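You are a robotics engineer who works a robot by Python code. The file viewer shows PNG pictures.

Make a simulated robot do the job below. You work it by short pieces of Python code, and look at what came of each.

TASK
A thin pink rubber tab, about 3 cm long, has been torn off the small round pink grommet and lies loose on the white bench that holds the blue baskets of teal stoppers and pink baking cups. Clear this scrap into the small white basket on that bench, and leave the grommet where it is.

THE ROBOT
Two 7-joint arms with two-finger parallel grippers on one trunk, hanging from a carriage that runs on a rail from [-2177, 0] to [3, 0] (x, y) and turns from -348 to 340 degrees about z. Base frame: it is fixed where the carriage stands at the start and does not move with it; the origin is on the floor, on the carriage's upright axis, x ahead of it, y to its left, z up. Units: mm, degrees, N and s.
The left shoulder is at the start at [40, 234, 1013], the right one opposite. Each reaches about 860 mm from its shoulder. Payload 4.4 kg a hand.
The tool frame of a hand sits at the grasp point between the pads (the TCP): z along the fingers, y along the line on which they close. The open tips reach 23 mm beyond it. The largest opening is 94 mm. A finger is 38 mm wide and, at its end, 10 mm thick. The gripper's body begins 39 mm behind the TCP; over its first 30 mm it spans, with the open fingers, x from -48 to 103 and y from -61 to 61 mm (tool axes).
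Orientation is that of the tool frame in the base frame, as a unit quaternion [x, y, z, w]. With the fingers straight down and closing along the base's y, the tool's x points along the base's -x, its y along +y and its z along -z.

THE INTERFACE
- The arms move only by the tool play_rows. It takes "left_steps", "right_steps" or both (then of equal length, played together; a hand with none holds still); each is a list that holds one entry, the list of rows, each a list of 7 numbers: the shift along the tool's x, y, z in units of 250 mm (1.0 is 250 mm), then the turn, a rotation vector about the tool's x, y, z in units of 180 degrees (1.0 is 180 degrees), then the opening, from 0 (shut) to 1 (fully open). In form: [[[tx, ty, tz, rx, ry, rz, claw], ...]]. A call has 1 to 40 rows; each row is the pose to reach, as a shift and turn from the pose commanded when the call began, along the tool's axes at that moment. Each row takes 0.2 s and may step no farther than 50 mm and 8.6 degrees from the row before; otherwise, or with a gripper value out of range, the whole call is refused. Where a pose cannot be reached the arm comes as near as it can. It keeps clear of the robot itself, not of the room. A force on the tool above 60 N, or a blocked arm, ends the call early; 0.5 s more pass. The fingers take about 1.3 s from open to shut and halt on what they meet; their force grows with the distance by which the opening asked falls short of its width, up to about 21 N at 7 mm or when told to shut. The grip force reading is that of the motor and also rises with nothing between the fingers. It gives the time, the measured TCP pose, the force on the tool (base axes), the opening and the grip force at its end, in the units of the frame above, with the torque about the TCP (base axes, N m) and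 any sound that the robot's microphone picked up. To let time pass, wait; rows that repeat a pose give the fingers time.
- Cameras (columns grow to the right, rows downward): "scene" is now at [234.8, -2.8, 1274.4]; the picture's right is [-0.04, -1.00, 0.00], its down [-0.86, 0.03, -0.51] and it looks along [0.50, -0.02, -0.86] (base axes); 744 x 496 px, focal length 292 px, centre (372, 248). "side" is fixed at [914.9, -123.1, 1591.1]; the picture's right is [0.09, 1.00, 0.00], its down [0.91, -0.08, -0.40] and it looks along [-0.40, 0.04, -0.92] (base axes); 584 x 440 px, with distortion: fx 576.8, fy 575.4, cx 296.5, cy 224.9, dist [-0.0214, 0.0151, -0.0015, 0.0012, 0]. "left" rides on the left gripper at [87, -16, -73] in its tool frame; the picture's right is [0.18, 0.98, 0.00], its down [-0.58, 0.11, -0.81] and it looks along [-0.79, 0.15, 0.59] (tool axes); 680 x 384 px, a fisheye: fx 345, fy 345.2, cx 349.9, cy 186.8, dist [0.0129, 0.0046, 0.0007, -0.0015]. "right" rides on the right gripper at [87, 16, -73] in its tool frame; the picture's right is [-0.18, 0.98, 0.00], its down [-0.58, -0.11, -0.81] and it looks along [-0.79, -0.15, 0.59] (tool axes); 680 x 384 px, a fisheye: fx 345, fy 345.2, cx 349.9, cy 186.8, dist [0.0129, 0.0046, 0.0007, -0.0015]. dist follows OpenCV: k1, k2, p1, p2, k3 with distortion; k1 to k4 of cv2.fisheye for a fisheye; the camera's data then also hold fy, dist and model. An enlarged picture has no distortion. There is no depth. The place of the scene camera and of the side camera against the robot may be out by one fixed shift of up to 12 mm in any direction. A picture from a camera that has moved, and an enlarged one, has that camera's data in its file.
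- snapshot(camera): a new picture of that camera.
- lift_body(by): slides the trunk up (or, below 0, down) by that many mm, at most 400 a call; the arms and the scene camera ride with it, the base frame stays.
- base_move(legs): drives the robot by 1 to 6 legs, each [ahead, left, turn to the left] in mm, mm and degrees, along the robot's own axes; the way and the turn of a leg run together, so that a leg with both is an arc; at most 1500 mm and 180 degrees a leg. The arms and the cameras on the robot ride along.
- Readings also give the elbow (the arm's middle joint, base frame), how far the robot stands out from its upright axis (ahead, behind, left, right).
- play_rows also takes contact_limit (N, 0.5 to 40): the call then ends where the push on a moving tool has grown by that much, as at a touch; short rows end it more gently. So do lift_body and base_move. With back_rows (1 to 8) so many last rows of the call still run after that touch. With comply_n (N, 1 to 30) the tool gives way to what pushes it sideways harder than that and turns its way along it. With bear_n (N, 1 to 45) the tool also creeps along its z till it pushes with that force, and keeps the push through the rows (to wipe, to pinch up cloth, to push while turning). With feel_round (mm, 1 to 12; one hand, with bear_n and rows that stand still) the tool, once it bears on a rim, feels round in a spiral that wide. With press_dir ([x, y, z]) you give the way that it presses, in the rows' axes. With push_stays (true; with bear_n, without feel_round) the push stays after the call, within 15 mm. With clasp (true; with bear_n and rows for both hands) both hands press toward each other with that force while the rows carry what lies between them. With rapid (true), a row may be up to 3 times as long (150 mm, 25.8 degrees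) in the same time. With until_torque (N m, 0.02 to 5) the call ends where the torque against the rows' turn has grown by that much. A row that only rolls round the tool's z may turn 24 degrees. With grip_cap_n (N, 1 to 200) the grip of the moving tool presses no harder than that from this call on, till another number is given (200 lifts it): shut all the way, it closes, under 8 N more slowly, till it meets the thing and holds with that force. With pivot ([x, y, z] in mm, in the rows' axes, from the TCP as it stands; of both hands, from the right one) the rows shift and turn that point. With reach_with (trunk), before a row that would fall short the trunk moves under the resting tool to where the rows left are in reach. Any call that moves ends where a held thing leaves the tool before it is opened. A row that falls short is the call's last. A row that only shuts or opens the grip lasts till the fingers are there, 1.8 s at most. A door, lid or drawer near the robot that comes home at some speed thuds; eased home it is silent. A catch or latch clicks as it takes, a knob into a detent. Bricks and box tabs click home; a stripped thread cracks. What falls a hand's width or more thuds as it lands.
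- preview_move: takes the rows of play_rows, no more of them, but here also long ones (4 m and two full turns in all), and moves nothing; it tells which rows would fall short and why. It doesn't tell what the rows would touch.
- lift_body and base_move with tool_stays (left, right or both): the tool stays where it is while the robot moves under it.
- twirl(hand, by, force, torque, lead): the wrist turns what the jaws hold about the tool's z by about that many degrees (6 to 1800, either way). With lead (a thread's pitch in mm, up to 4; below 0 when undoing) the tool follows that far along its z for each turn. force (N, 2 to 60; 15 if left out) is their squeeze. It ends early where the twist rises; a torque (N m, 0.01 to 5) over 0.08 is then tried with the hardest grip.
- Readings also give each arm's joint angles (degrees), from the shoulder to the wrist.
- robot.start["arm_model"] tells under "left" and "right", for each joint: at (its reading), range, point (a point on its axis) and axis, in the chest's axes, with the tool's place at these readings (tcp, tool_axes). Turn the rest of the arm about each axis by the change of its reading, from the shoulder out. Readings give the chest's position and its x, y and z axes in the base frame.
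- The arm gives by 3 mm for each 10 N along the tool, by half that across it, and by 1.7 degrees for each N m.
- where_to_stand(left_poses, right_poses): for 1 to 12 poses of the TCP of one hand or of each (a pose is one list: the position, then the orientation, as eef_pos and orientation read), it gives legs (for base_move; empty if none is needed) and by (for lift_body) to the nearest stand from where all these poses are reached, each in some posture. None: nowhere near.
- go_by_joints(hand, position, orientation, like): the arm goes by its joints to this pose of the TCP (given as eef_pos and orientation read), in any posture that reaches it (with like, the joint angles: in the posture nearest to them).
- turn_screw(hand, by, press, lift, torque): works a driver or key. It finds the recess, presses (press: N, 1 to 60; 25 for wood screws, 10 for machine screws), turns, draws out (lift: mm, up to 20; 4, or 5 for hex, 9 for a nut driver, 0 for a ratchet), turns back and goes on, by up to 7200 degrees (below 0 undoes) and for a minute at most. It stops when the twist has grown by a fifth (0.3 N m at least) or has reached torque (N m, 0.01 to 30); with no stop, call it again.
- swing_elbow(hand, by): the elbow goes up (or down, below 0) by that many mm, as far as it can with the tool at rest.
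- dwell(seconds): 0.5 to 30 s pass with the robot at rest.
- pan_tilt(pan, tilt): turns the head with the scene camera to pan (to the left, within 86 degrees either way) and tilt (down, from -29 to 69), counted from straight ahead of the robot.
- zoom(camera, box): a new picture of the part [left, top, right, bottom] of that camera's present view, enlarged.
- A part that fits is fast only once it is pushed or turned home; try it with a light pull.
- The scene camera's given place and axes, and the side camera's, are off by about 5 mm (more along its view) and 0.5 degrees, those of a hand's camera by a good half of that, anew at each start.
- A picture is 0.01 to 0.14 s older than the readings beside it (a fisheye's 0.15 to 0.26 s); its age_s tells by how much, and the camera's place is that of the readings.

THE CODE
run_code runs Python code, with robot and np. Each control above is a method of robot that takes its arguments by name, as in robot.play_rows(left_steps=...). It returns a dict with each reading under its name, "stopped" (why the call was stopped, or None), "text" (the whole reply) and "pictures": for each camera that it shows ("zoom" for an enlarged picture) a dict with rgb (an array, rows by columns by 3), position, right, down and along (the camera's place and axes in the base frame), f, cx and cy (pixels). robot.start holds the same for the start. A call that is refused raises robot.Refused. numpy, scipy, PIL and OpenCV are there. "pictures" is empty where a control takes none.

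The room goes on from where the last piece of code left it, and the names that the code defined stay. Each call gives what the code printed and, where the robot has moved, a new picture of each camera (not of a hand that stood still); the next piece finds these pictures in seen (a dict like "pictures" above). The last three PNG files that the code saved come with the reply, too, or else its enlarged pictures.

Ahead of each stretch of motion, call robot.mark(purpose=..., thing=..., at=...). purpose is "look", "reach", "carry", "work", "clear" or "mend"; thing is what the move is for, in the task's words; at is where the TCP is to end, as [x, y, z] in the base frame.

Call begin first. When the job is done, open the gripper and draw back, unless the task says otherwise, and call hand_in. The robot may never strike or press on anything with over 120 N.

Request:
begin()

```text
The code runs in /workdir/runs/start0.
t: 0.0
left_eef_pos: [435.0, 107.7, 993.7]
left_orientation: [0.001, 1.0, 0.001, 0.0]
left_force: [0.4, 0.3, 0.8]
left_ft_torque: [0.02, -0.01, 0.01]
left_width: 93.9
left_gripper_force: 0.1
left_joint angles: [87.6, 29.8, -62.2, 113.2, 99.1, -115.2, 84.9]
left_elbow: [381.0, 393.3, 1011.8]
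right_eef_pos: [430.9, -265.5, 1049.3]
right_orientation: [-0.001, 1.0, 0.001, 0.0]
right_force: [1.1, 0.2, 0.2]
right_ft_torque: [0.02, -0.01, -0.02]
right_width: 94.0
right_gripper_force: 0.1
right_joint angles: [99.0, 53.1, -66.9, 113.2, 108.3, -115.2, 65.3]
right_elbow: [282.6, -516.7, 1062.7]
trunk travel left (down, up): [-150.0, 620.0]
robot x, y, heading: [2.0, 0.9, 0.0]
stands out: [484.0, 94.0, 473.0, 595.0]
chest position: [0.4, -0.6, 1013.3]
chest axes: [[1.0, 0.0, 0.0], [0.0, 1.0, 0.0], [0.0, 0.0, 1.0]]
head pan, tilt: [-2.2, 59.7]
at 0 s; pictures: scene, right, left, side
```

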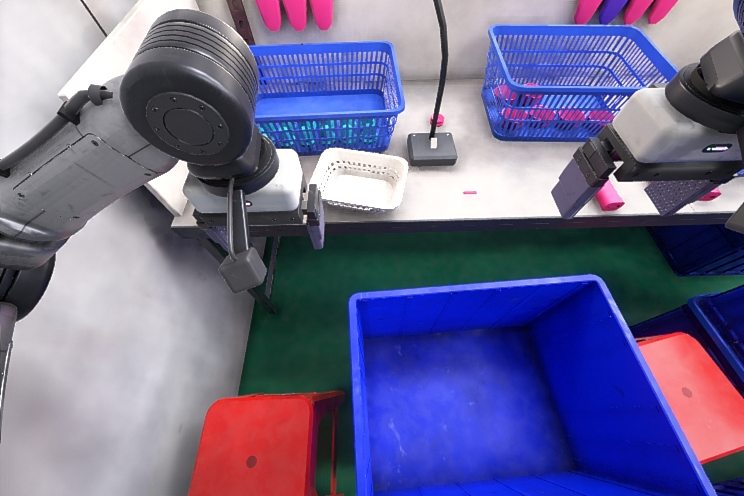

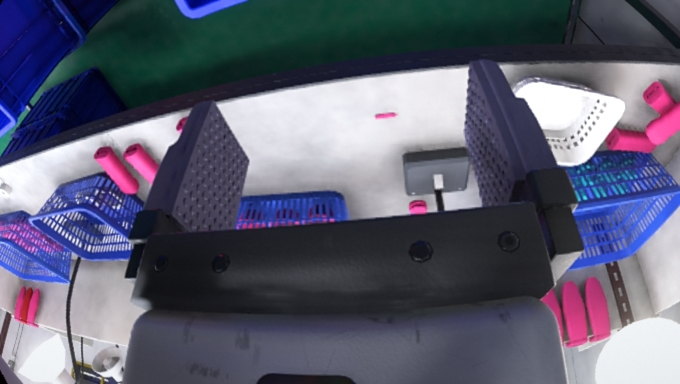

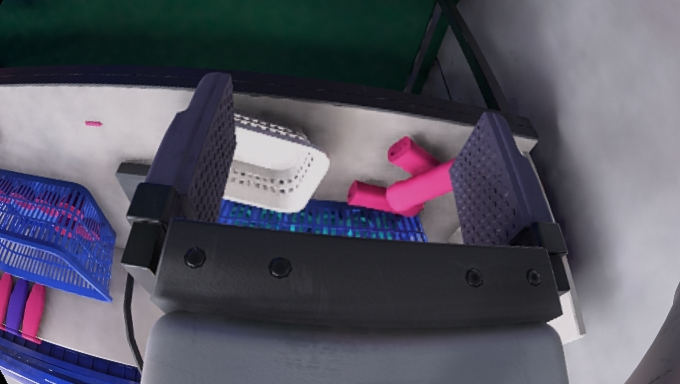

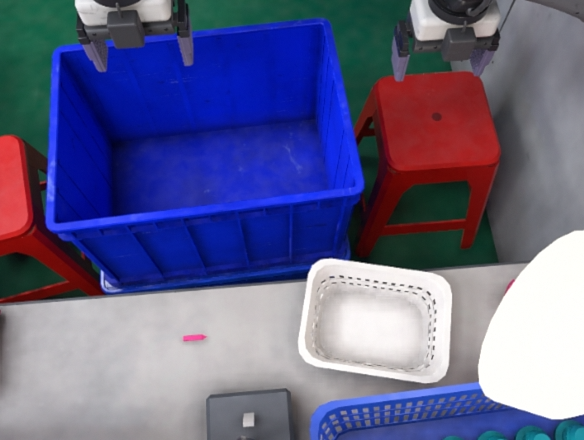

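```python
print(robot.start.keys())
for k,p in robot.start['pictures'].items():
    print(k, {a:(b if a!='rgb' else b.shape) for a,b in p.items()})
z1=robot.zoom(camera='scene', box=[410,150,530,230])
z2=robot.zoom(camera='side', box=[145,300,245,375])
z3=robot.zoom(camera='scene', box=[300,90,510,230])
for z in (z1,z2,z3):
    print({a:(b if a!='rgb' else b.shape) for a,b in z['pictures']['zoom'].items()})
print(robot.start['arm_model'])
```

```text
dict_keys(['stopped', 'text', 't', 'left_eef_pos', 'left_orientation', 'left_force', 'left_ft_torque', 'left_width', 'left_gripper_force', 'left_joint angles', 'left_elbow', 'right_eef_pos', 'right_orientation', 'right_force', 'right_ft_torque', 'right_width', 'right_gripper_force', 'right_joint angles', 'right_elbow', 'trunk travel left (down, up)', 'robot x, y, heading', 'stands out', 'chest position', 'chest axes', 'head pan, tilt', 'pictures', 'arm_model'])
scene {'position': array([ 234.8,   -2.8, 1274.4]), 'right': array([-0.0377, -0.9993,  0.    ]), 'down': array([-0.8624,  0.0325, -0.5052]), 'along': array([ 0.5048, -0.019 , -0.863 ]), 'f': 291.8, 'cx': 372.0, 'cy': 248.0, 'age_s': 0.026, 'rgb': (496, 744, 3)}
right {'position': array([ 342.2, -249.7, 1122.1]), 'right': array([ 0.1835,  0.983 , -0.0019]), 'down': array([ 0.5824, -0.1072,  0.8058]), 'along': array([ 0.7919, -0.149 , -0.5923]), 'f': 345.0, 'cx': 349.9, 'cy': 186.8, 'fy': 345.2, 'dist': array([ 0.0129,  0.0046,  0.0007, -0.0015]), 'model': 'fisheye', 'age_s': 0.228, 'rgb': (384, 680, 3)}
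left {'position': array([ 347.3,   92.5, 1067.3]), 'right': array([-1.828e-01,  9.832e-01, -2.000e-04]), 'down': array([0.5812, 0.1083, 0.8065]), 'along': array([ 0.793 ,  0.1472, -0.5912]), 'f': 345.0, 'cx': 349.9, 'cy': 186.8, 'fy': 345.2, 'dist': array([ 0.0129,  0.0046,  0.0007, -0.0015]), 'model': 'fisheye', 'age_s': 0.226, 'rgb': (384, 680, 3)}
side {'position': array([ 914.9, -123.1, 1591.1]), 'right': array([0.0893, 0.996 , 0.    ]), 'down': array([ 0.9118, -0.0817, -0.4025]), 'along': array([-0.4008,  0.0359, -0.9154]), 'f': 576.8, 'cx': 296.5, 'cy': 224.9, 'fy': 575.4, 'dist': array([-0.0214,  0.0151, -0.0015,  0.0012,  0.    ]), 'model': 'radial', 'age_s': 0.033, 'rgb': (440, 584, 3)}
{'position': array([ 234.8,   -2.8, 1274.4]), 'right': array([-0.0377, -0.9993,  0.    ]), 'down': array([-0.8624,  0.0325, -0.5052]), 'along': array([ 0.5048, -0.019 , -0.863 ]), 'f': 1809.2, 'cx': -235.6, 'cy': 607.6, 'age_s': 0.026, 'rgb': (496, 744, 3)}
{'position': array([ 914.9, -123.1, 1591.1]), 'right': array([0.0893, 0.996 , 0.    ]), 'down': array([ 0.9118, -0.0817, -0.4025]), 'along': array([-0.4008,  0.0359, -0.9154]), 'f': 3346.6, 'cx': 883.1, 'cy': -436.2, 'age_s': 0.033, 'rgb': (443, 584, 3)}
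{'position': array([ 234.8,   -2.8, 1274.4]), 'right': array([-0.0377, -0.9993,  0.    ]), 'down': array([-0.8624,  0.0325, -0.5052]), 'along': array([ 0.5048, -0.019 , -0.863 ]), 'f': 1033.9, 'cx': 255.1, 'cy': 559.8, 'age_s': 0.026, 'rgb': (496, 744, 3)}
{'left': {'at': [87.58, 29.8, -62.23, 113.23, 99.07, -115.17, 84.94], 'range': [[-66.0, 170.0], [-23.0, 147.0], [-147.0, 147.0], [2.0, 144.0], [-164.0, 164.0], [-115.0, 115.0], [-172.0, 172.0]], 'point': [[40.0, 161.4, 0.0], [40.0, 234.3, 0.0], [137.4, 290.2, -4.1], [379.0, 396.5, 0.3], [417.9, 307.4, 49.0], [435.6, 107.8, 143.1], [435.6, 107.8, 88.1]], 'axis': [[0.0, -1.0, 0.0], [0.0422, 0.0, 0.9991], [-0.867, -0.497, 0.0366], [0.1941, -0.4043, -0.8938], [-0.0799, 0.9016, -0.4252], [-0.9961, -0.0882, 0.0], [0.0, -0.0001, 1.0]], 'slides': [False, False, False, False, False, False, False], 'tcp': [435.6, 107.8, -18.9], 'tool_axes': [[-1.0, -0.0001, 0.0], [-0.0001, 1.0, 0.0001], [0.0, 0.0001, -1.0]]}, 'right': {'at': [98.96, 53.12, -66.87, 113.25, 108.25, -115.17, 65.28], 'range': [[-66.0, 170.0], [-23.0, 147.0], [-147.0, 147.0], [2.0, 144.0], [-164.0, 164.0], [-115.0, 115.0], [-172.0, 172.0]], 'point': [[40.0, -161.4, 0.0], [40.0, -234.4, 0.0], [106.6, -324.2, 10.5], [282.8, -516.6, 50.7], [347.4, -447.1, 103.9], [430.9, -265.0, 197.9], [431.0, -265.0, 142.9]], 'axis': [[0.0, -1.0, 0.0], [0.1557, 0.0, -0.9878], [0.5929, -0.7998, 0.0934], [-0.4536, -0.2358, 0.8595], [0.3774, 0.8228, 0.4249], [0.9088, -0.4172, 0.0007], [0.0005, -0.0006, -1.0]], 'slides': [False, False, False, False, False, False, False], 'tcp': [431.0, -265.1, 35.9], 'tool_axes': [[-1.0, -0.0011, -0.0005], [-0.0011, 1.0, -0.0006], [0.0005, -0.0006, -1.0]]}}
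at 0 s; pictures: 002_zoom.png, 003_zoom.png, 004_zoom.png
```

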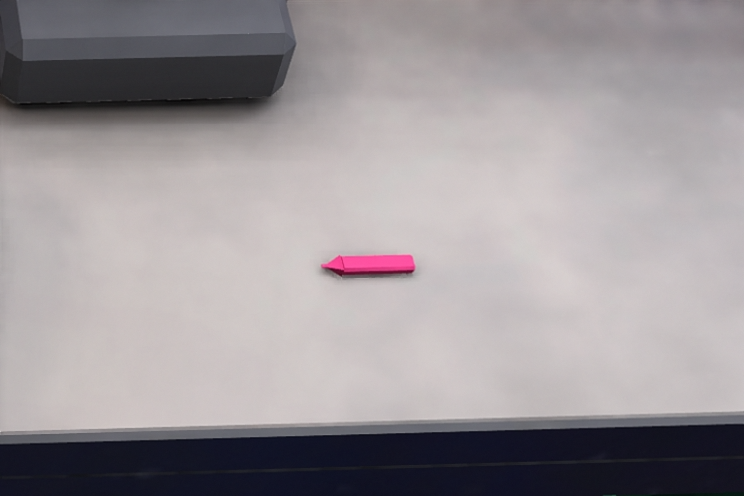

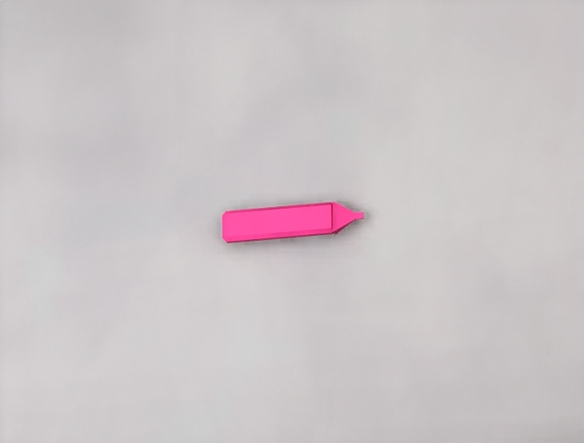

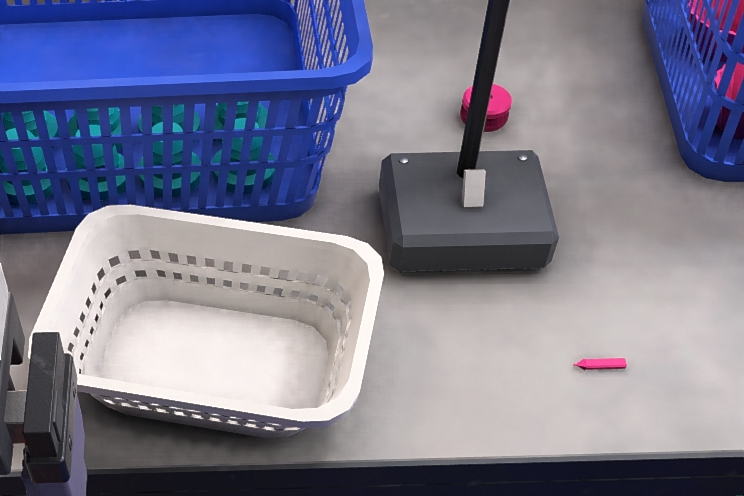

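```python
Z1=z1['pictures']['zoom'];Z2=z2['pictures']['zoom'];Z3=z3['pictures']['zoom']
z4=robot.zoom(camera='right', box=[336,88,436,144]);Z4=z4['pictures']['zoom']
z5=robot.zoom(camera='left', box=[44,96,144,152]);Z5=z5['pictures']['zoom']
z6=robot.zoom(camera='side', box=[280,245,480,395]);Z6=z6['pictures']['zoom']
for z in (Z4,Z5,Z6):
    print({a:(b if a!='rgb' else b.shape) for a,b in z.items()})
```

```text
{'position': array([ 342.2, -249.7, 1122.1]), 'right': array([ 0.1835,  0.983 , -0.0019]), 'down': array([ 0.5824, -0.1072,  0.8058]), 'along': array([ 0.7919, -0.149 , -0.5923]), 'f': 2241.6, 'cx': 93.0, 'cy': 816.1, 'age_s': 0.228, 'rgb': (680, 680, 3)}
{'position': array([ 347.3,   92.5, 1067.3]), 'right': array([-1.828e-01,  9.832e-01, -2.000e-04]), 'down': array([0.5812, 0.1083, 0.8065]), 'along': array([ 0.793 ,  0.1472, -0.5912]), 'f': 1209.9, 'cx': 1499.3, 'cy': 631.5, 'age_s': 0.226, 'rgb': (680, 680, 3)}
{'position': array([ 914.9, -123.1, 1591.1]), 'right': array([0.0893, 0.996 , 0.    ]), 'down': array([ 0.9118, -0.0817, -0.4025]), 'along': array([-0.4008,  0.0359, -0.9154]), 'f': 1678.8, 'cx': 48.4, 'cy': -57.2, 'age_s': 0.033, 'rgb': (443, 584, 3)}
at 0 s; pictures: 005_zoom.png, 006_zoom.png, 007_zoom.png
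```

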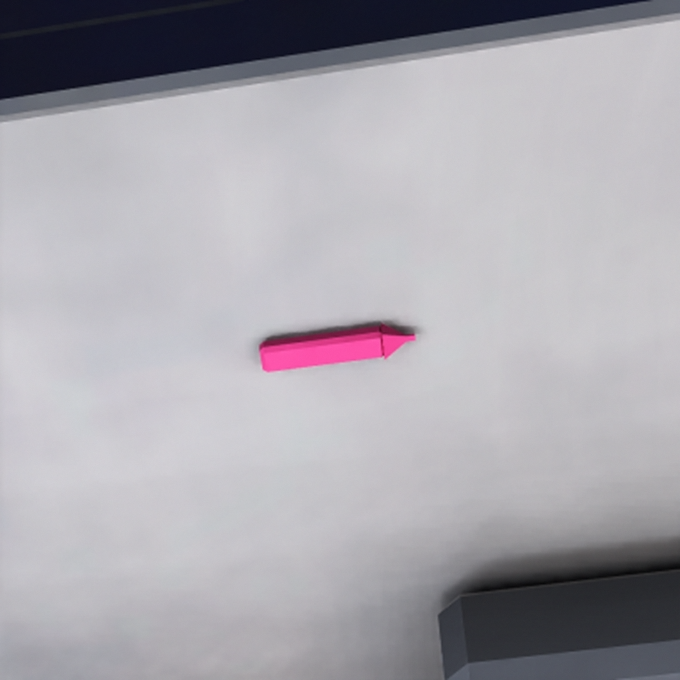

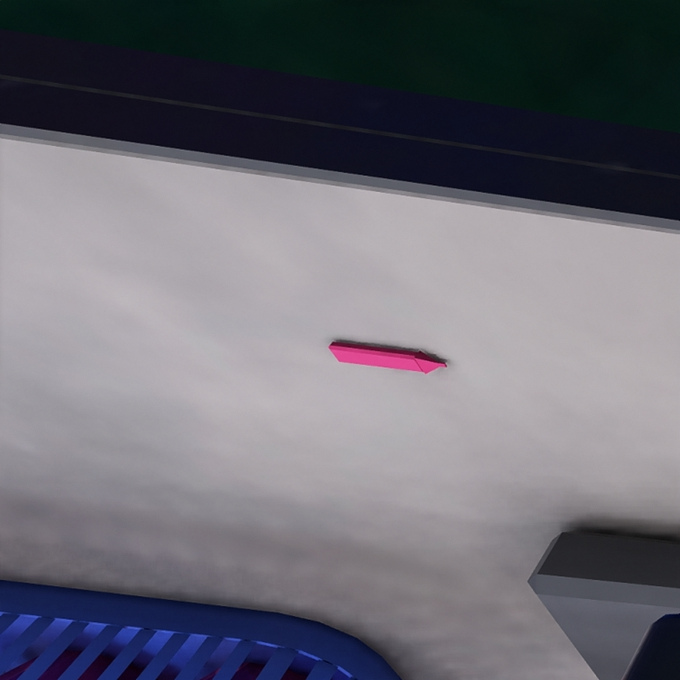

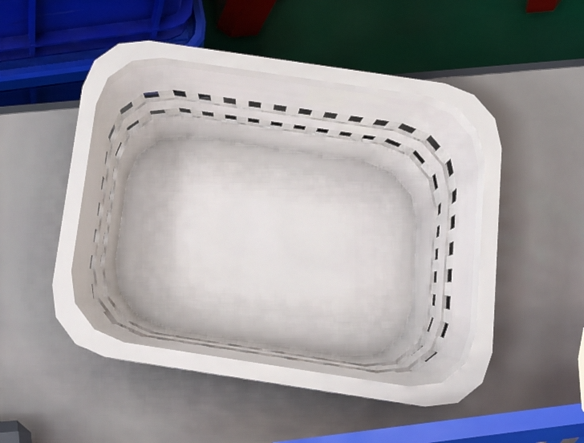

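```python
import cv2
from scipy.spatial.transform import Rotation as Rot
def ray(P,u,v):
    x=(u-P['cx'])/P['f']; y=(v-P['cy'])/P.get('fy',P['f'])
    if 'dist' in P:
        K=np.array([[P['f'],0,P['cx']],[0,P['fy'],P['cy']],[0,0,1.]])
        pt=np.array([[[u,v]]],float)
        if P['model']=='fisheye': x,y=cv2.fisheye.undistortPoints(pt,K,np.array(P['dist'],float))[0,0]
        else: x,y=cv2.undistortPoints(pt,K,np.array(P['dist'],float))[0,0]
    d=P['right']*x+P['down']*y+P['along']
    return np.array(P['position'],float), d/np.linalg.norm(d)
def tri(*rs):
    A=np.zeros((3,3));b=np.zeros(3)
    for o,d in rs:
        M=np.eye(3)-np.outer(d,d);A+=M;b+=M@o
    p=np.linalg.solve(A,b)
    return p.round(1),[round(float(np.linalg.norm(np.cross(p-o,d))),1) for o,d in rs]
def atz(r,z):
    o,d=r;return (o+d*(z-o[2])/d[2]).round(1)
def proj(P,p):
    q=np.array(p,float)-P['position'];c=np.array([q@P['right'],q@P['down'],q@P['along']])
    if 'dist' in P:
        K=np.array([[P['f'],0,P['cx']],[0,P['fy'],P['cy']],[0,0,1.]])
        if P['model']=='fisheye': return cv2.fisheye.projectPoints(c.reshape(1,1,3),np.zeros(3),np.zeros(3),K,np.array(P['dist'],float))[0].ravel()
        return cv2.projectPoints(c.reshape(1,1,3),np.zeros(3),np.zeros(3),K,np.array(P['dist'],float))[0].ravel()
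    return np.array([P['cx']+P['f']*c[0]/c[2],P['cy']+P['f']*c[1]/c[2]])
tip=[ray(Z1,322,266),ray(Z2,364,215),ray(Z4,415,338),ray(Z5,446,365)]
end=[ray(Z1,414,262),ray(Z2,223,227),ray(Z4,261,359),ray(Z5,333,353)]
for n,r in (('tip',tip),('end',end)):
    print(n,tri(*r),'hands',tri(r[2],r[3]),'fixed',tri(r[0],r[1]))
    for z in (750,760): print([atz(a,z) for a in r])
# basket rim corners
for n,a,b in (('far left',(100,208),(478,390)),('far right',(378,250),(62,335)),('near right',(345,412),(103,50))):
    print(n,tri(ray(Z3,*a),ray(Z6,*b)))
S=robot.start['pictures']
print('lamp switch',tri(ray(Z3,474,188),ray(S['side'],248,419)))
```

```text
tip (array([ 709.6, -240.1,  721.7]), [3.5, 2.3, 3.3, 8.2]) hands (array([ 718.3, -241. ,  714.8]), [4.7, 4.7]) fixed (array([ 707.1, -241.6,  721.9]), [0.9, 0.9])
[array([ 683. , -230.4,  750. ]), array([ 714.1, -236.9,  750. ]), array([ 680. , -242.4,  750. ]), array([ 687.5, -209.9,  750. ])]
[array([ 674.4, -226. ,  760. ]), array([ 716.5, -235.6,  760. ]), array([ 671. , -242.6,  760. ]), array([ 676.8, -200.4,  760. ])]
end (array([ 709.5, -276.7,  722.5]), [3.5, 2.1, 3.7, 8.4]) hands (array([ 717.8, -278. ,  715.9]), [5.2, 5.2]) fixed (array([ 707.1, -278.3,  722.6]), [0.9, 0.9])
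[array([ 683.6, -265.5,  750. ]), array([ 714. , -272.5,  750. ]), array([ 679.9, -276. ,  750. ]), array([ 688.6, -244.8,  750. ])]
[array([ 675. , -260.5,  760. ]), array([ 716.4, -270.7,  760. ]), array([ 670.9, -275.3,  760. ]), array([ 677.9, -234.1,  760. ])]
far left (array([808. ,  86. , 782.7]), [3.5, 3.5])
far right (array([ 764. , -104.4,  778.2]), [1.3, 1.3])
near right (array([623.1, -70.2, 783.2]), [1.3, 1.3])
lamp switch (array([ 836.8, -183.1,  766.2]), [0.4, 0.4])
at 0 s; pictures: none, as the robot has not moved
```

```python
from scipy.spatial.transform import Slerp
def Rtool(yaw_x_deg, tilt=0, tilt_az=0):
    # tool x azimuth; tool z down, leaned by tilt toward azimuth tilt_az
    a=np.radians(yaw_x_deg); x=np.array([np.cos(a),np.sin(a),0]); z=np.array([0,0,-1.]); y=np.cross(z,x)
    R=Rot.from_matrix(np.c_[x,y,z])
    b=np.radians(tilt_az); ax=np.cross(z,[np.cos(b),np.sin(b),0])
    return Rot.from_rotvec(ax*np.radians(tilt))*R
def mkrows(p0,R0,poses):
    return [[*(R0.inv().apply(np.array(p,float)-p0)/250),*((R0.inv()*R).as_rotvec()/np.pi),float(g)] for p,R,g in poses]
def L(rows): return [[[float(v) for v in r] for r in rows]]
p0=np.array(robot.start['right_eef_pos'],float);R0=Rot.from_quat(robot.start['right_orientation'])
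print('lamp head',tri(ray(S['side'],570,325),ray(S['right'],655,360)))
for px in [(62,335),(103,50),(490,105),(478,390)]: print(atz(ray(Z6,*px),782))
for px in [(122,315),(150,145),(415,185),(400,352)]: print(atz(ray(Z6,*px),723))
print('wall',atz(ray(S['scene'],255,300),0),atz(ray(S['scene'],240,390),0))
for yaw in (-90,90):
  for tilt in (0,10,20):
    poses=[((710,-261,815),Rtool(yaw),.4),((710,-261,742),Rtool(yaw),.4),((710,-255,840),Rtool(yaw),.4),((700,-15,840),Rtool(yaw,tilt,20),.4),((700,-15,765),Rtool(yaw,tilt,20),.4)]
    r=robot.preview_move(right_steps=L(mkrows(p0,R0,poses)))
    print(yaw,tilt,r['text'])
```

```text
lamp head (array([ 822.9,  107.1, 1130.6]), [1.3, 1.3])
[ 765.  -103.2  782. ]
[622.9 -68.9 782. ]
[669.7 122.8 782. ]
[808.   89.7 782. ]
[746.6 -70.  723. ]
[657.7 -45.3 723. ]
[692.2  92.4 723. ]
[778.   69.3 723. ]
wall [724.5 515.3   0. ] [352.2 513.1   0. ]
-90 0 every row is in reach
-90 10 every row is in reach
-90 20 every row is in reach
90 0 every row is in reach
90 10 every row is in reach
90 20 every row is in reach
at 0 s; pictures: scene, side
```

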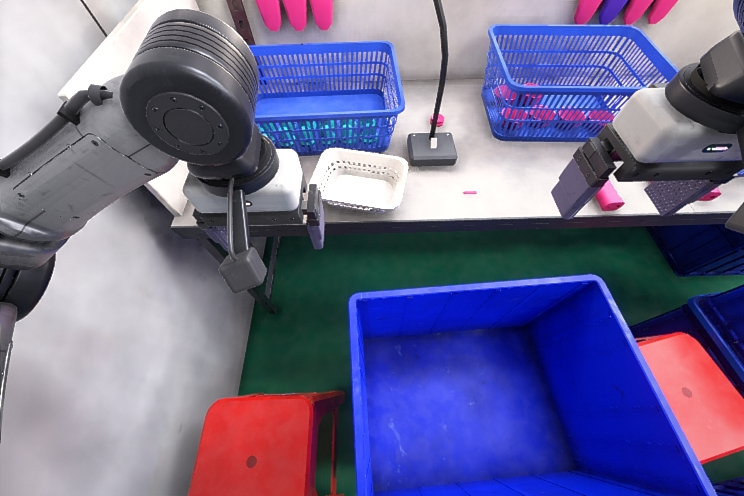

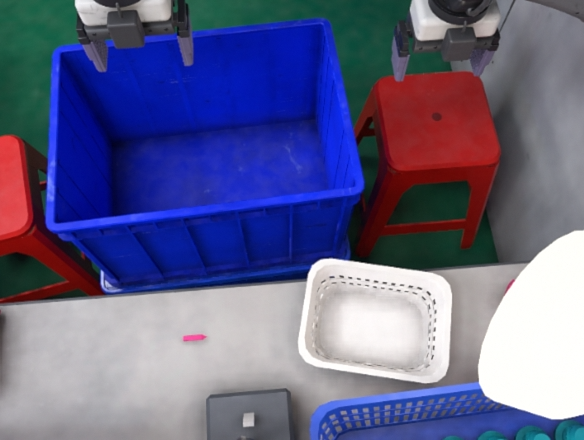

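```python
def bez(P,t):
    P=[np.array(p,float) for p in P]
    while len(P)>1: P=[(1-t)*a+t*b for a,b in zip(P[:-1],P[1:])]
    return P[0]
def ease(t): return t*t*(3-2*t)
def curve(P,Ra,Rb,ga,gb,n):
    ts=np.linspace(0,1,400);pts=np.array([bez(P,t) for t in ts]);s=np.r_[0,np.cumsum(np.linalg.norm(np.diff(pts,axis=0),axis=1))];s/=s[-1]
    sl=Slerp([0,1],Rot.concatenate([Ra,Rb]));out=[]
    for i in range(1,n+1):
        e=ease(i/n);out.append((bez(P,np.interp(e,s,ts)),sl(e),ga+(gb-ga)*e))
    return out
def show(r):
    print({k:r[k] for k in r if k.startswith('right') or k in('stopped','t','chest position','sound')})
pre=np.array([711,-261,790.]);Rg=Rtool(90)
poses=curve([p0,(620,-263,980),(711,-261,900),pre],R0,Rg,1,.38,17)
rows=L(mkrows(p0,R0,poses))
print(robot.preview_move(right_steps=rows)['text'])
robot.mark(purpose='reach',thing='pink rubber tab',at=pre.tolist())
r=robot.play_rows(right_steps=rows);print(r['text'])
```

```text
every row is in reach
t: 4.0
left_eef_pos: [435.0, 107.8, 993.7]
left_orientation: [0.001, 1.0, 0.001, 0.0]
left_force: [-0.2, -0.3, 0.9]
left_ft_torque: [0.02, -0.02, -0.04]
left_width: 93.9
left_gripper_force: 0.0
left_joint angles: [87.5, 29.8, -62.3, 113.3, 99.0, -115.1, 84.9]
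left_elbow: [377.2, 397.6, 1013.3]
right_eef_pos: [711.3, -260.1, 789.0]
right_orientation: [0.708, 0.706, 0.0, -0.002]
right_force: [0.2, -0.8, 0.1]
right_ft_torque: [-0.02, 0.01, 0.0]
right_width: 34.7
right_gripper_force: 0.1
right_joint angles: [86.1, 22.1, -94.3, 42.8, 91.9, -83.5, 110.9]
right_elbow: [399.3, -346.2, 987.6]
right joints allow a turn about the tool's z of: [60.0, -280.0]
trunk travel left (down, up): [-150.0, 620.0]
robot x, y, heading: [2.0, 0.9, 0.0]
stands out: [761.0, 94.0, 473.0, 414.0]
chest position: [0.2, 0.1, 1013.1]
chest axes: [[1.0, 0.0, 0.0], [0.0, 1.0, 0.0001], [0.0, -0.0001, 1.0]]
head pan, tilt: [-2.2, 59.7]
at 4 s; pictures: scene, right, side
```

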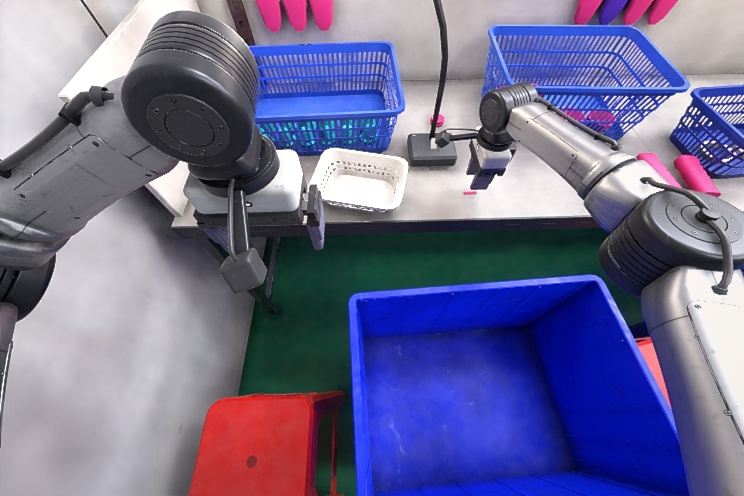

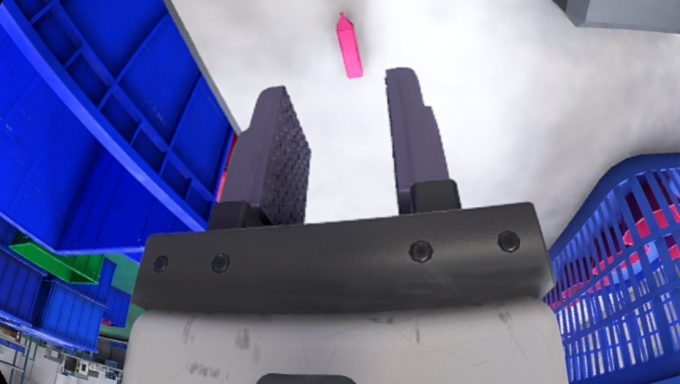

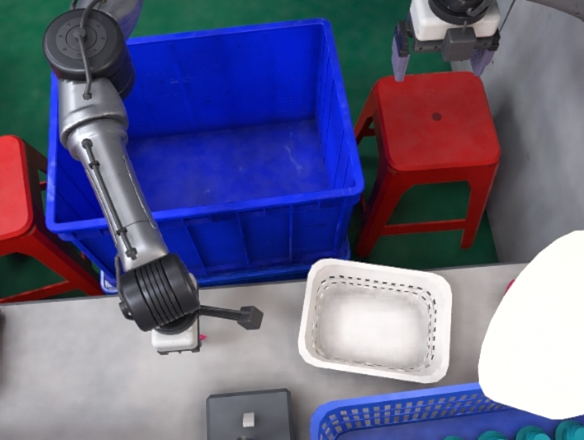

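```python
Z7=robot.zoom(camera='right', box=[250,0,450,200])['pictures']['zoom']
Z8=robot.zoom(camera='scene', box=[425,135,545,215])['pictures']['zoom']
Z9=robot.zoom(camera='right', box=[300,0,400,100])['pictures']['zoom']
for z in (Z7,Z8,Z9):
    print({a:(b if a!='rgb' else b.shape) for a,b in z.items()})
```

```text
{'position': array([ 727.5, -173.9,  862.1]), 'right': array([ 0.982 , -0.1886, -0.0041]), 'down': array([-0.1086, -0.5829,  0.8052]), 'along': array([-0.1543, -0.7903, -0.5929]), 'f': 1029.1, 'cx': 339.6, 'cy': 637.1, 'age_s': 0.234, 'rgb': (680, 680, 3)}
{'position': array([ 234.8,   -2.7, 1275.2]), 'right': array([-3.760e-02, -9.993e-01, -1.000e-04]), 'down': array([-0.8624,  0.0325, -0.5052]), 'along': array([ 0.5048, -0.0189, -0.863 ]), 'f': 1809.2, 'cx': -328.6, 'cy': 700.6, 'age_s': 0.032, 'rgb': (496, 744, 3)}
{'position': array([ 727.5, -173.9,  862.1]), 'right': array([ 0.982 , -0.1886, -0.0041]), 'down': array([-0.1086, -0.5829,  0.8052]), 'along': array([-0.1543, -0.7903, -0.5929]), 'f': 1963.9, 'cx': 339.0, 'cy': 1183.5, 'age_s': 0.234, 'rgb': (680, 680, 3)}
at 4 s; pictures: 018_zoom.png, 019_zoom.png, 020_zoom.png
```

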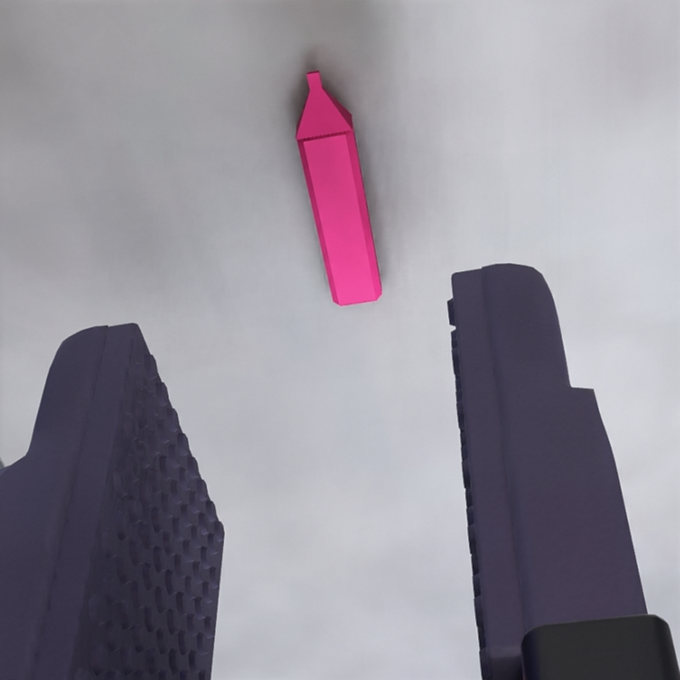

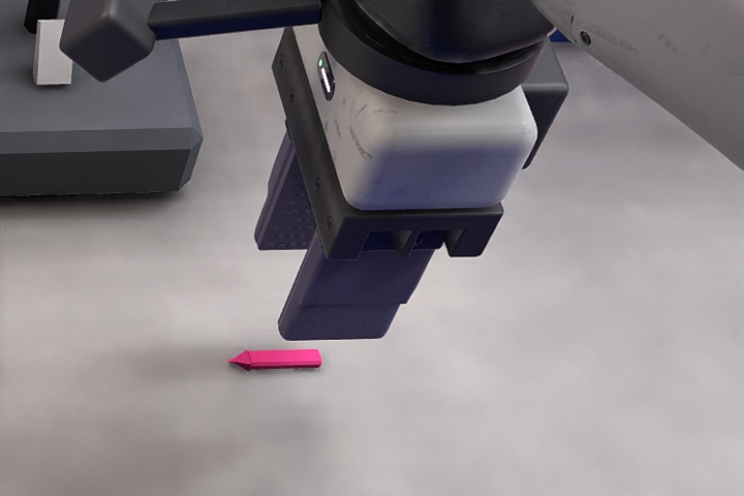

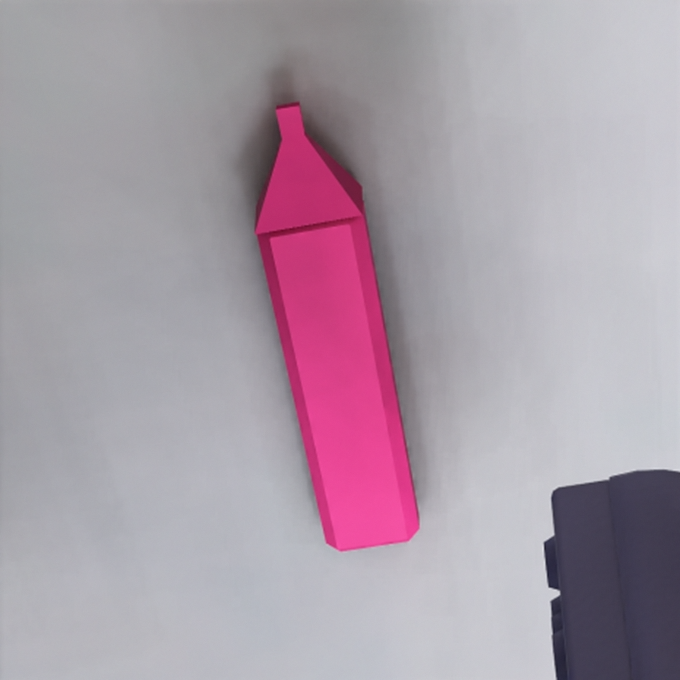

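```python
t9=ray(Z9,288,104);e9=ray(Z9,374,546)
print('tip',tri(t9,tip[2]),tri(t9,tip[0]),tri(t9,*tip))
print('end',tri(e9,end[2]),tri(e9,end[0]),tri(e9,*end))
for z in (716,720,724): print(z,atz(t9,z-1.5),atz(e9,z),atz(ray(Z9,257,233),z),atz(ray(Z9,364,215),z))
# fingertips
print('tips hand cam',atz(ray(Z7,137,323),767),atz(ray(Z7,452,274),767))
print('tips scene',atz(ray(Z8,282,338),766),atz(ray(Z8,382,337),766),atz(ray(Z8,257,249),766))
```

```text
tip (array([ 710.8, -240.8,  715.3]), [1.0, 1.0]) (array([ 710.5, -242.1,  716.6]), [2.6, 2.6]) (array([ 710.2, -239.8,  720.9]), [2.4, 4.0, 3.1, 3.4, 7.8])
end (array([ 710.4, -277.9,  715.9]), [0.6, 0.6]) (array([ 710.5, -279.6,  716.8]), [2.4, 2.4]) (array([ 710.1, -276.5,  721.4]), [2.5, 3.9, 3.0, 3.5, 8.1])
716 [ 710.4 -240.2  714.5] [ 710.1 -277.3  716. ] [ 706.3 -248.3  716. ] [ 714.5 -248.5  716. ]
720 [ 710.8 -238.4  718.5] [ 710.6 -274.4  720. ] [ 706.9 -246.3  720. ] [ 714.8 -246.4  720. ]
724 [ 711.3 -236.6  722.5] [ 711.1 -271.6  724. ] [ 707.4 -244.2  724. ] [ 715.2 -244.4  724. ]
tips hand cam [ 691.8 -239.2  767. ] [ 726.6 -239.5  767. ]
tips scene [ 679.3 -245.1  766. ] [ 678.4 -282.2  766. ] [ 723.9 -244.9  766. ]
at 4 s; pictures: none, as the robot has not moved
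```

```python
pc=pre.copy();Rc=Rg
zs=list(np.linspace(785,750,8))+[747,744.5]+list(np.arange(743,728,-1.2))
poses=[]
for z in zs:
    e=min(1,(790-z)/35)
    poses.append(((711+1.1*e,-261-1.8*e,z),Rg,.38))
robot.mark(purpose='reach',thing='pink rubber tab',at=[712,-262,736])
r=robot.play_rows(right_steps=L(mkrows(pc,Rc,poses)),contact_limit=3);print(r['text'])
Z10=robot.zoom(camera='right', box=[250,20,450,220])['pictures']['zoom']
Z11=robot.zoom(camera='scene', box=[415,145,535,225])['pictures']['zoom']
```

```text
t: 7.3
left_eef_pos: [435.0, 107.7, 993.6]
left_orientation: [0.001, 1.0, 0.001, 0.0]
left_force: [0.2, -0.2, -0.4]
left_ft_torque: [0.0, 0.02, -0.01]
left_width: 93.9
left_gripper_force: 0.1
left_joint angles: [87.7, 29.8, -62.2, 113.2, 99.2, -115.2, 85.0]
left_elbow: [379.6, 398.5, 1014.4]
right_eef_pos: [713.0, -264.7, 743.1]
right_orientation: [0.708, 0.706, 0.0, -0.002]
right_force: [0.1, 0.1, 0.7]
right_ft_torque: [-0.01, -0.01, 0.02]
right_width: 34.7
right_gripper_force: 0.0
right_joint angles: [82.9, 20.1, -96.3, 38.2, 92.9, -79.4, 108.3]
right_elbow: [399.6, -331.9, 963.3]
right joints allow a turn about the tool's z of: [60.0, -280.0]
trunk travel left (down, up): [-149.0, 621.0]
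robot x, y, heading: [2.0, 0.9, 0.0]
stands out: [762.0, 94.0, 473.0, 402.0]
chest position: [1.0, 0.3, 1012.0]
chest axes: [[1.0, 0.0001, 0.0], [-0.0001, 1.0, 0.0], [0.0, 0.0, 1.0]]
head pan, tilt: [-2.2, 59.7]
stopped in row 14 (right hand): the force on the tool changed by as much as was asked; the commanded pose now lies on the row's line, as far along as the tool got
at 7 s; pictures: scene, right, side, 022_zoom.png, 023_zoom.png
```

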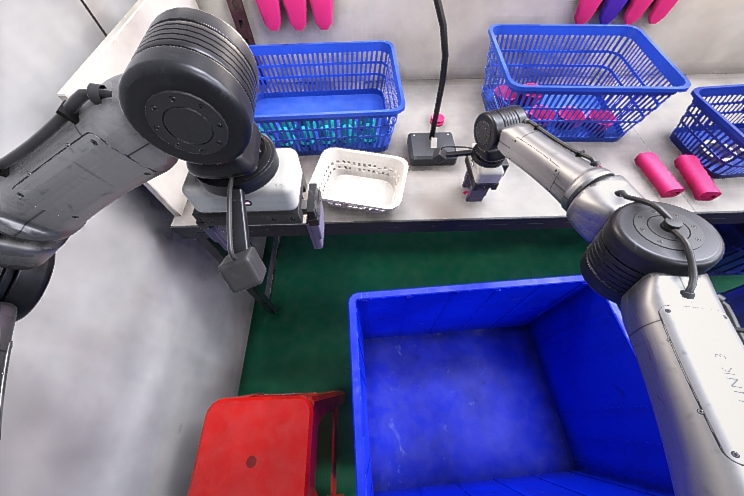

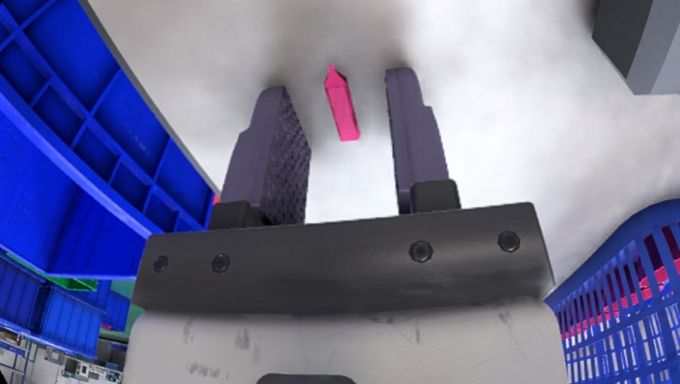

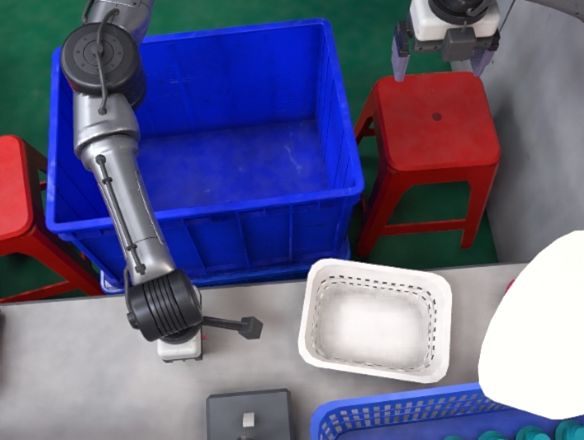

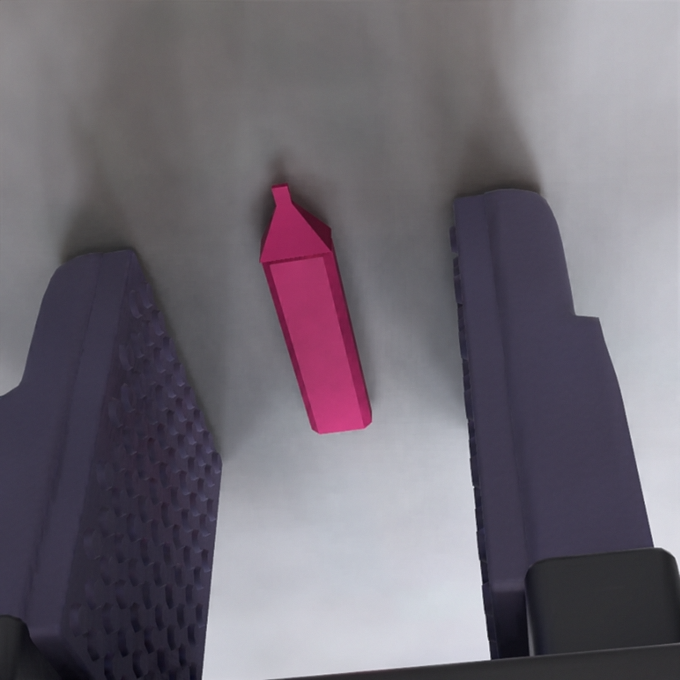

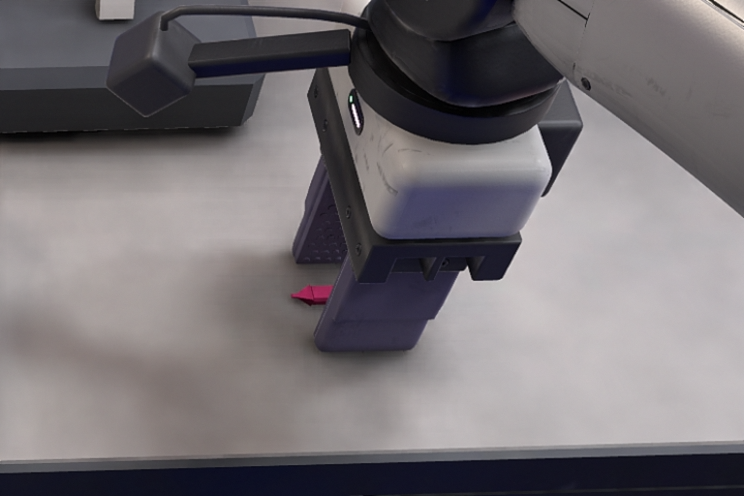

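```python
print(Z10['position'])
a=[ray(Z10,280,186),ray(Z10,342,431),ray(Z10,261,262),ray(Z10,333,252)]
b=[t9,e9,ray(Z9,257,233),ray(Z9,364,215)]
for x,y in zip(a,b): print(tri(x,y))
# same pair of cameras for the tab's point and the two fingertip corners
print('tab point',tri(a[0],ray(Z11,291,295)))
print('far finger inner corner',tri(ray(Z10,456,197),ray(Z11,293,257)))
print('scene at z720: near finger',atz(ray(Z11,320,350),720),'far',atz(ray(Z11,297,263),720),'tab',atz(ray(Z11,291,295),722.5),atz(ray(Z11,291,295),715))
print('hand: fingers',atz(ray(Z10,134,250),722),atz(ray(Z10,456,197),722),'tab',atz(a[0],722.5),atz(a[0],715))
```

```text
[ 730.5 -176.3  816.1]
(array([ 711.5, -238.9,  717.9]), [0.7, 0.7])
(array([ 711.2, -275.4,  719. ]), [0.8, 0.8])
(array([ 707.4, -246.9,  719.2]), [0.8, 0.8])
(array([ 715.6, -246.6,  720. ]), [0.8, 0.8])
tab point (array([ 711.8, -243.1,  715.4]), [2.0, 2.0])
far finger inner corner (array([ 730.7, -247.4,  716.4]), [2.0, 2.0])
scene at z720: near finger [ 680.8 -249.2  720. ] far [ 725.7 -248.9  720. ] tab [ 706.9 -242.1  722.5] [ 713.4 -245.4  715. ]
hand: fingers [ 695.8 -241.2  722. ] [ 730.2 -241.1  722. ] tab [ 713.  -236.3  722.5] [ 711.6 -241.1  715. ]
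at 7 s; pictures: none, as the robot has not moved
```

```python
robot.mark(purpose='reach',thing='pink rubber tab',at=[713,-264,743])
r=robot.play_rows(right_steps=[[[0,0,0,0,0,0,0]]],grip_cap_n=12);print(r['text'])
Z12=robot.zoom(camera='right', box=[250,20,450,220])['pictures']['zoom']
```

```text
t: 9.0
left_eef_pos: [435.0, 107.6, 993.6]
left_orientation: [0.001, 1.0, 0.001, 0.0]
left_force: [-0.2, -0.2, 0.3]
left_mean force: [-0.16, -0.08, 0.11]
left_ft_torque: [-0.01, -0.01, -0.02]
left_width: 93.9
left_gripper_force: 0.0
left_joint angles: [87.7, 29.8, -62.2, 113.2, 99.2, -115.2, 85.0]
left_elbow: [379.6, 398.5, 1014.4]
right_eef_pos: [711.5, -263.8, 743.1]
right_orientation: [0.708, 0.706, 0.0, -0.002]
right_force: [-0.5, -0.6, -0.9]
right_mean force: [-0.2, 0.08, 0.14]
right_ft_torque: [0.0, -0.01, 0.01]
right_width: 7.5
right_gripper_force: 17.2
right_joint angles: [82.9, 20.4, -96.3, 38.9, 92.8, -79.3, 108.6]
right_elbow: [399.3, -338.7, 963.4]
right joints allow a turn about the tool's z of: [60.0, -280.0]
trunk travel left (down, up): [-149.0, 621.0]
robot x, y, heading: [2.0, 0.9, 0.0]
stands out: [761.0, 94.0, 473.0, 404.0]
chest position: [0.9, 0.3, 1012.0]
chest axes: [[1.0, 0.0, 0.0], [0.0, 1.0, 0.0], [0.0, 0.0, 1.0]]
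head pan, tilt: [-2.2, 59.7]
at 9 s; pictures: scene, right, side, 026_zoom.png
```

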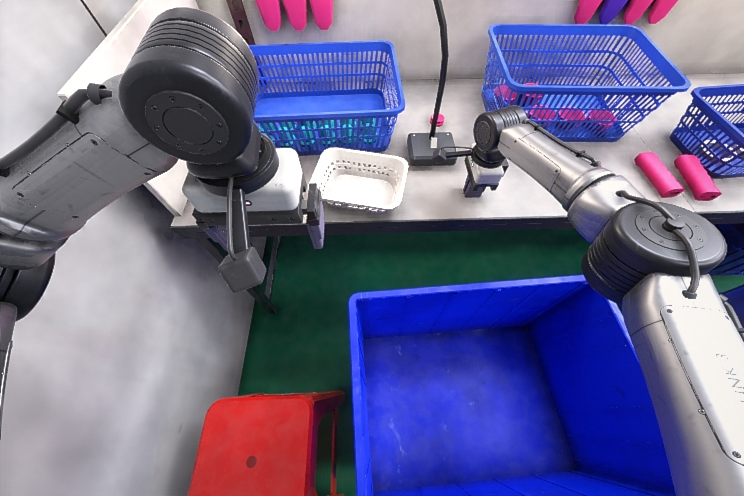

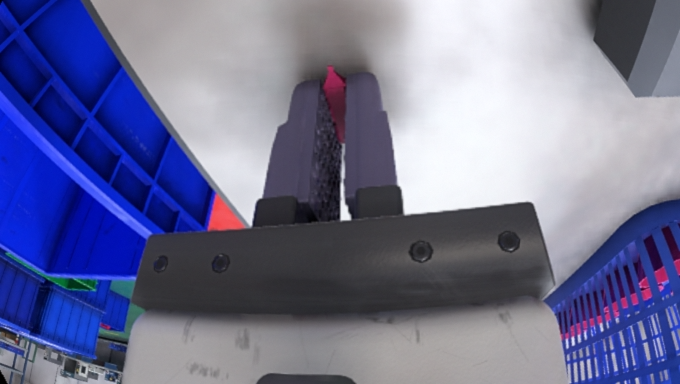

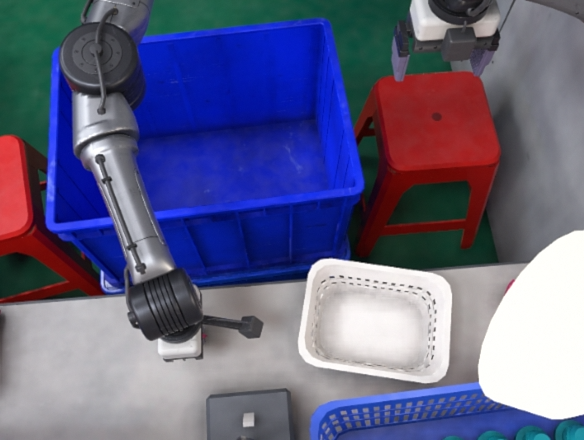

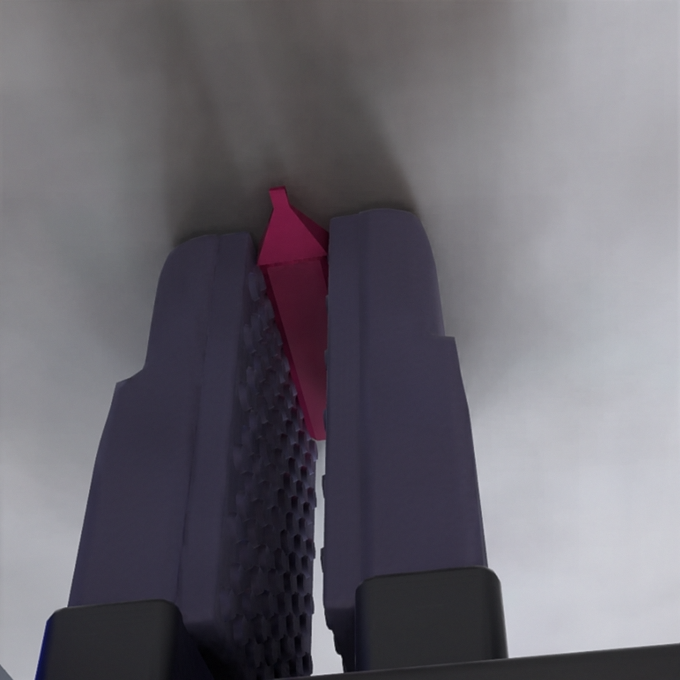

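```python
pc=np.array([712.1,-263.2,743.1]);drop=np.array([706,-14,757.])
poses=curve([pc,(712,-263,850),(700,-140,850),(700,-14,915),drop],Rg,Rg,0,0,17)
print(np.array([p for p,_,_ in poses]).round(0).tolist())
rows=L(mkrows(pc,Rg,poses))
pv=robot.preview_move(right_steps=rows)['text'];print(pv)
if 'every row is in reach' in pv:
    robot.mark(purpose='carry',thing='pink rubber tab',at=drop.tolist())
    r=robot.play_rows(right_steps=rows);print(r['text'])
    Z13=robot.zoom(camera='scene', box=[285,110,450,220])['pictures']['zoom']
```

```text
[[712.0, -263.0, 747.0], [712.0, -262.0, 757.0], [712.0, -259.0, 773.0], [711.0, -250.0, 793.0], [710.0, -233.0, 812.0], [708.0, -209.0, 829.0], [706.0, -181.0, 842.0], [705.0, -150.0, 851.0], [703.0, -118.0, 857.0], [703.0, -85.0, 857.0], [702.0, -56.0, 849.0], [703.0, -33.0, 831.0], [704.0, -21.0, 809.0], [705.0, -16.0, 788.0], [705.0, -14.0, 771.0], [706.0, -14.0, 761.0], [706.0, -14.0, 757.0]]
right hand would fall short: row 15, 16, 17 (row 15: the arm is stretched; short by 8.0 mm and 0.0 degrees; the last pose is in reach with the trunk moved by -50.0 mm; with reach_with the robot looks for a place from which the rows are in reach)
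at 9 s; pictures: scene, side
```

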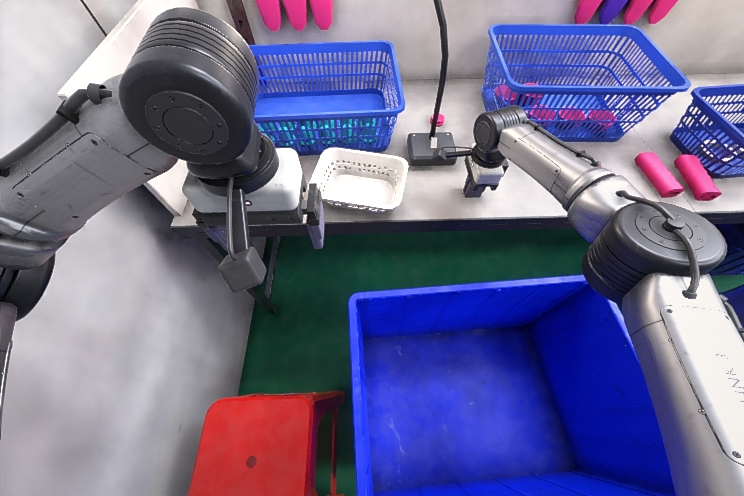

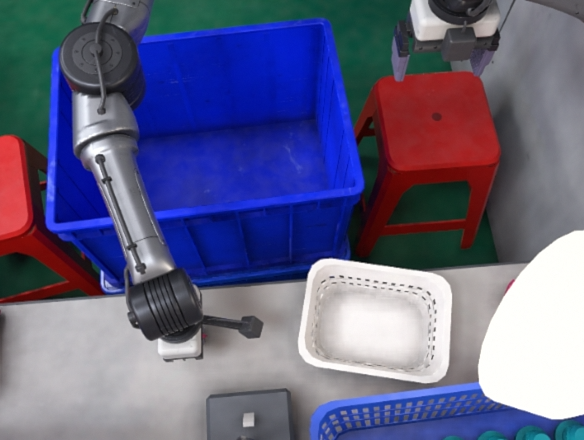

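```python
drop=np.array([706,-10,765.]);Rd=Rtool(90,9,40)
poses=curve([pc,(712,-263,850),(700,-140,850),(700,-12,915),drop],Rg,Rd,0,0,17)
print('body corners',[(drop+Rd.apply([x,y,-39])).round(0).tolist() for x in(-48,103) for y in (-61,61)])
rows=L(mkrows(pc,Rg,poses))
pv=robot.preview_move(right_steps=rows)['text'];print(pv)
if 'every row is in reach' in pv:
    robot.mark(purpose='carry',thing='pink rubber tab',at=drop.tolist())
    r=robot.play_rows(right_steps=rows);print(r['text'])
    Z13=robot.zoom(camera='scene', box=[285,110,450,220])['pictures']['zoom']
```

```text
body corners [[641.0, -61.0, 791.0], [762.0, -62.0, 806.0], [640.0, 89.0, 807.0], [761.0, 88.0, 821.0]]
every row is in reach
t: 12.9
left_eef_pos: [435.0, 107.6, 993.6]
left_orientation: [0.001, 1.0, 0.001, 0.0]
left_force: [0.6, -0.3, -0.8]
left_ft_torque: [-0.03, 0.03, 0.01]
left_width: 93.9
left_gripper_force: 0.1
left_joint angles: [87.7, 29.8, -62.2, 113.2, 99.1, -115.2, 84.9]
left_elbow: [379.6, 398.5, 1014.4]
right_eef_pos: [706.3, -11.1, 765.0]
right_orientation: [0.706, 0.704, 0.075, 0.009]
right_force: [-0.2, 1.4, 0.5]
right_ft_torque: [0.01, 0.01, 0.0]
right_width: 7.1
right_gripper_force: 16.6
right_joint angles: [83.4, -1.3, -93.7, 35.6, 89.1, -73.9, 127.2]
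right_elbow: [412.7, -194.0, 966.8]
right joints allow a turn about the tool's z of: [40.0, -300.0]
trunk travel left (down, up): [-149.0, 621.0]
robot x, y, heading: [2.0, 0.9, 0.0]
stands out: [749.0, 94.0, 473.0, 293.0]
chest position: [0.9, 0.2, 1012.1]
chest axes: [[1.0, 0.0, 0.0], [0.0, 1.0, -0.0001], [0.0, 0.0001, 1.0]]
head pan, tilt: [-2.2, 59.7]
at 13 s; pictures: scene, right, side, 032_zoom.png
```

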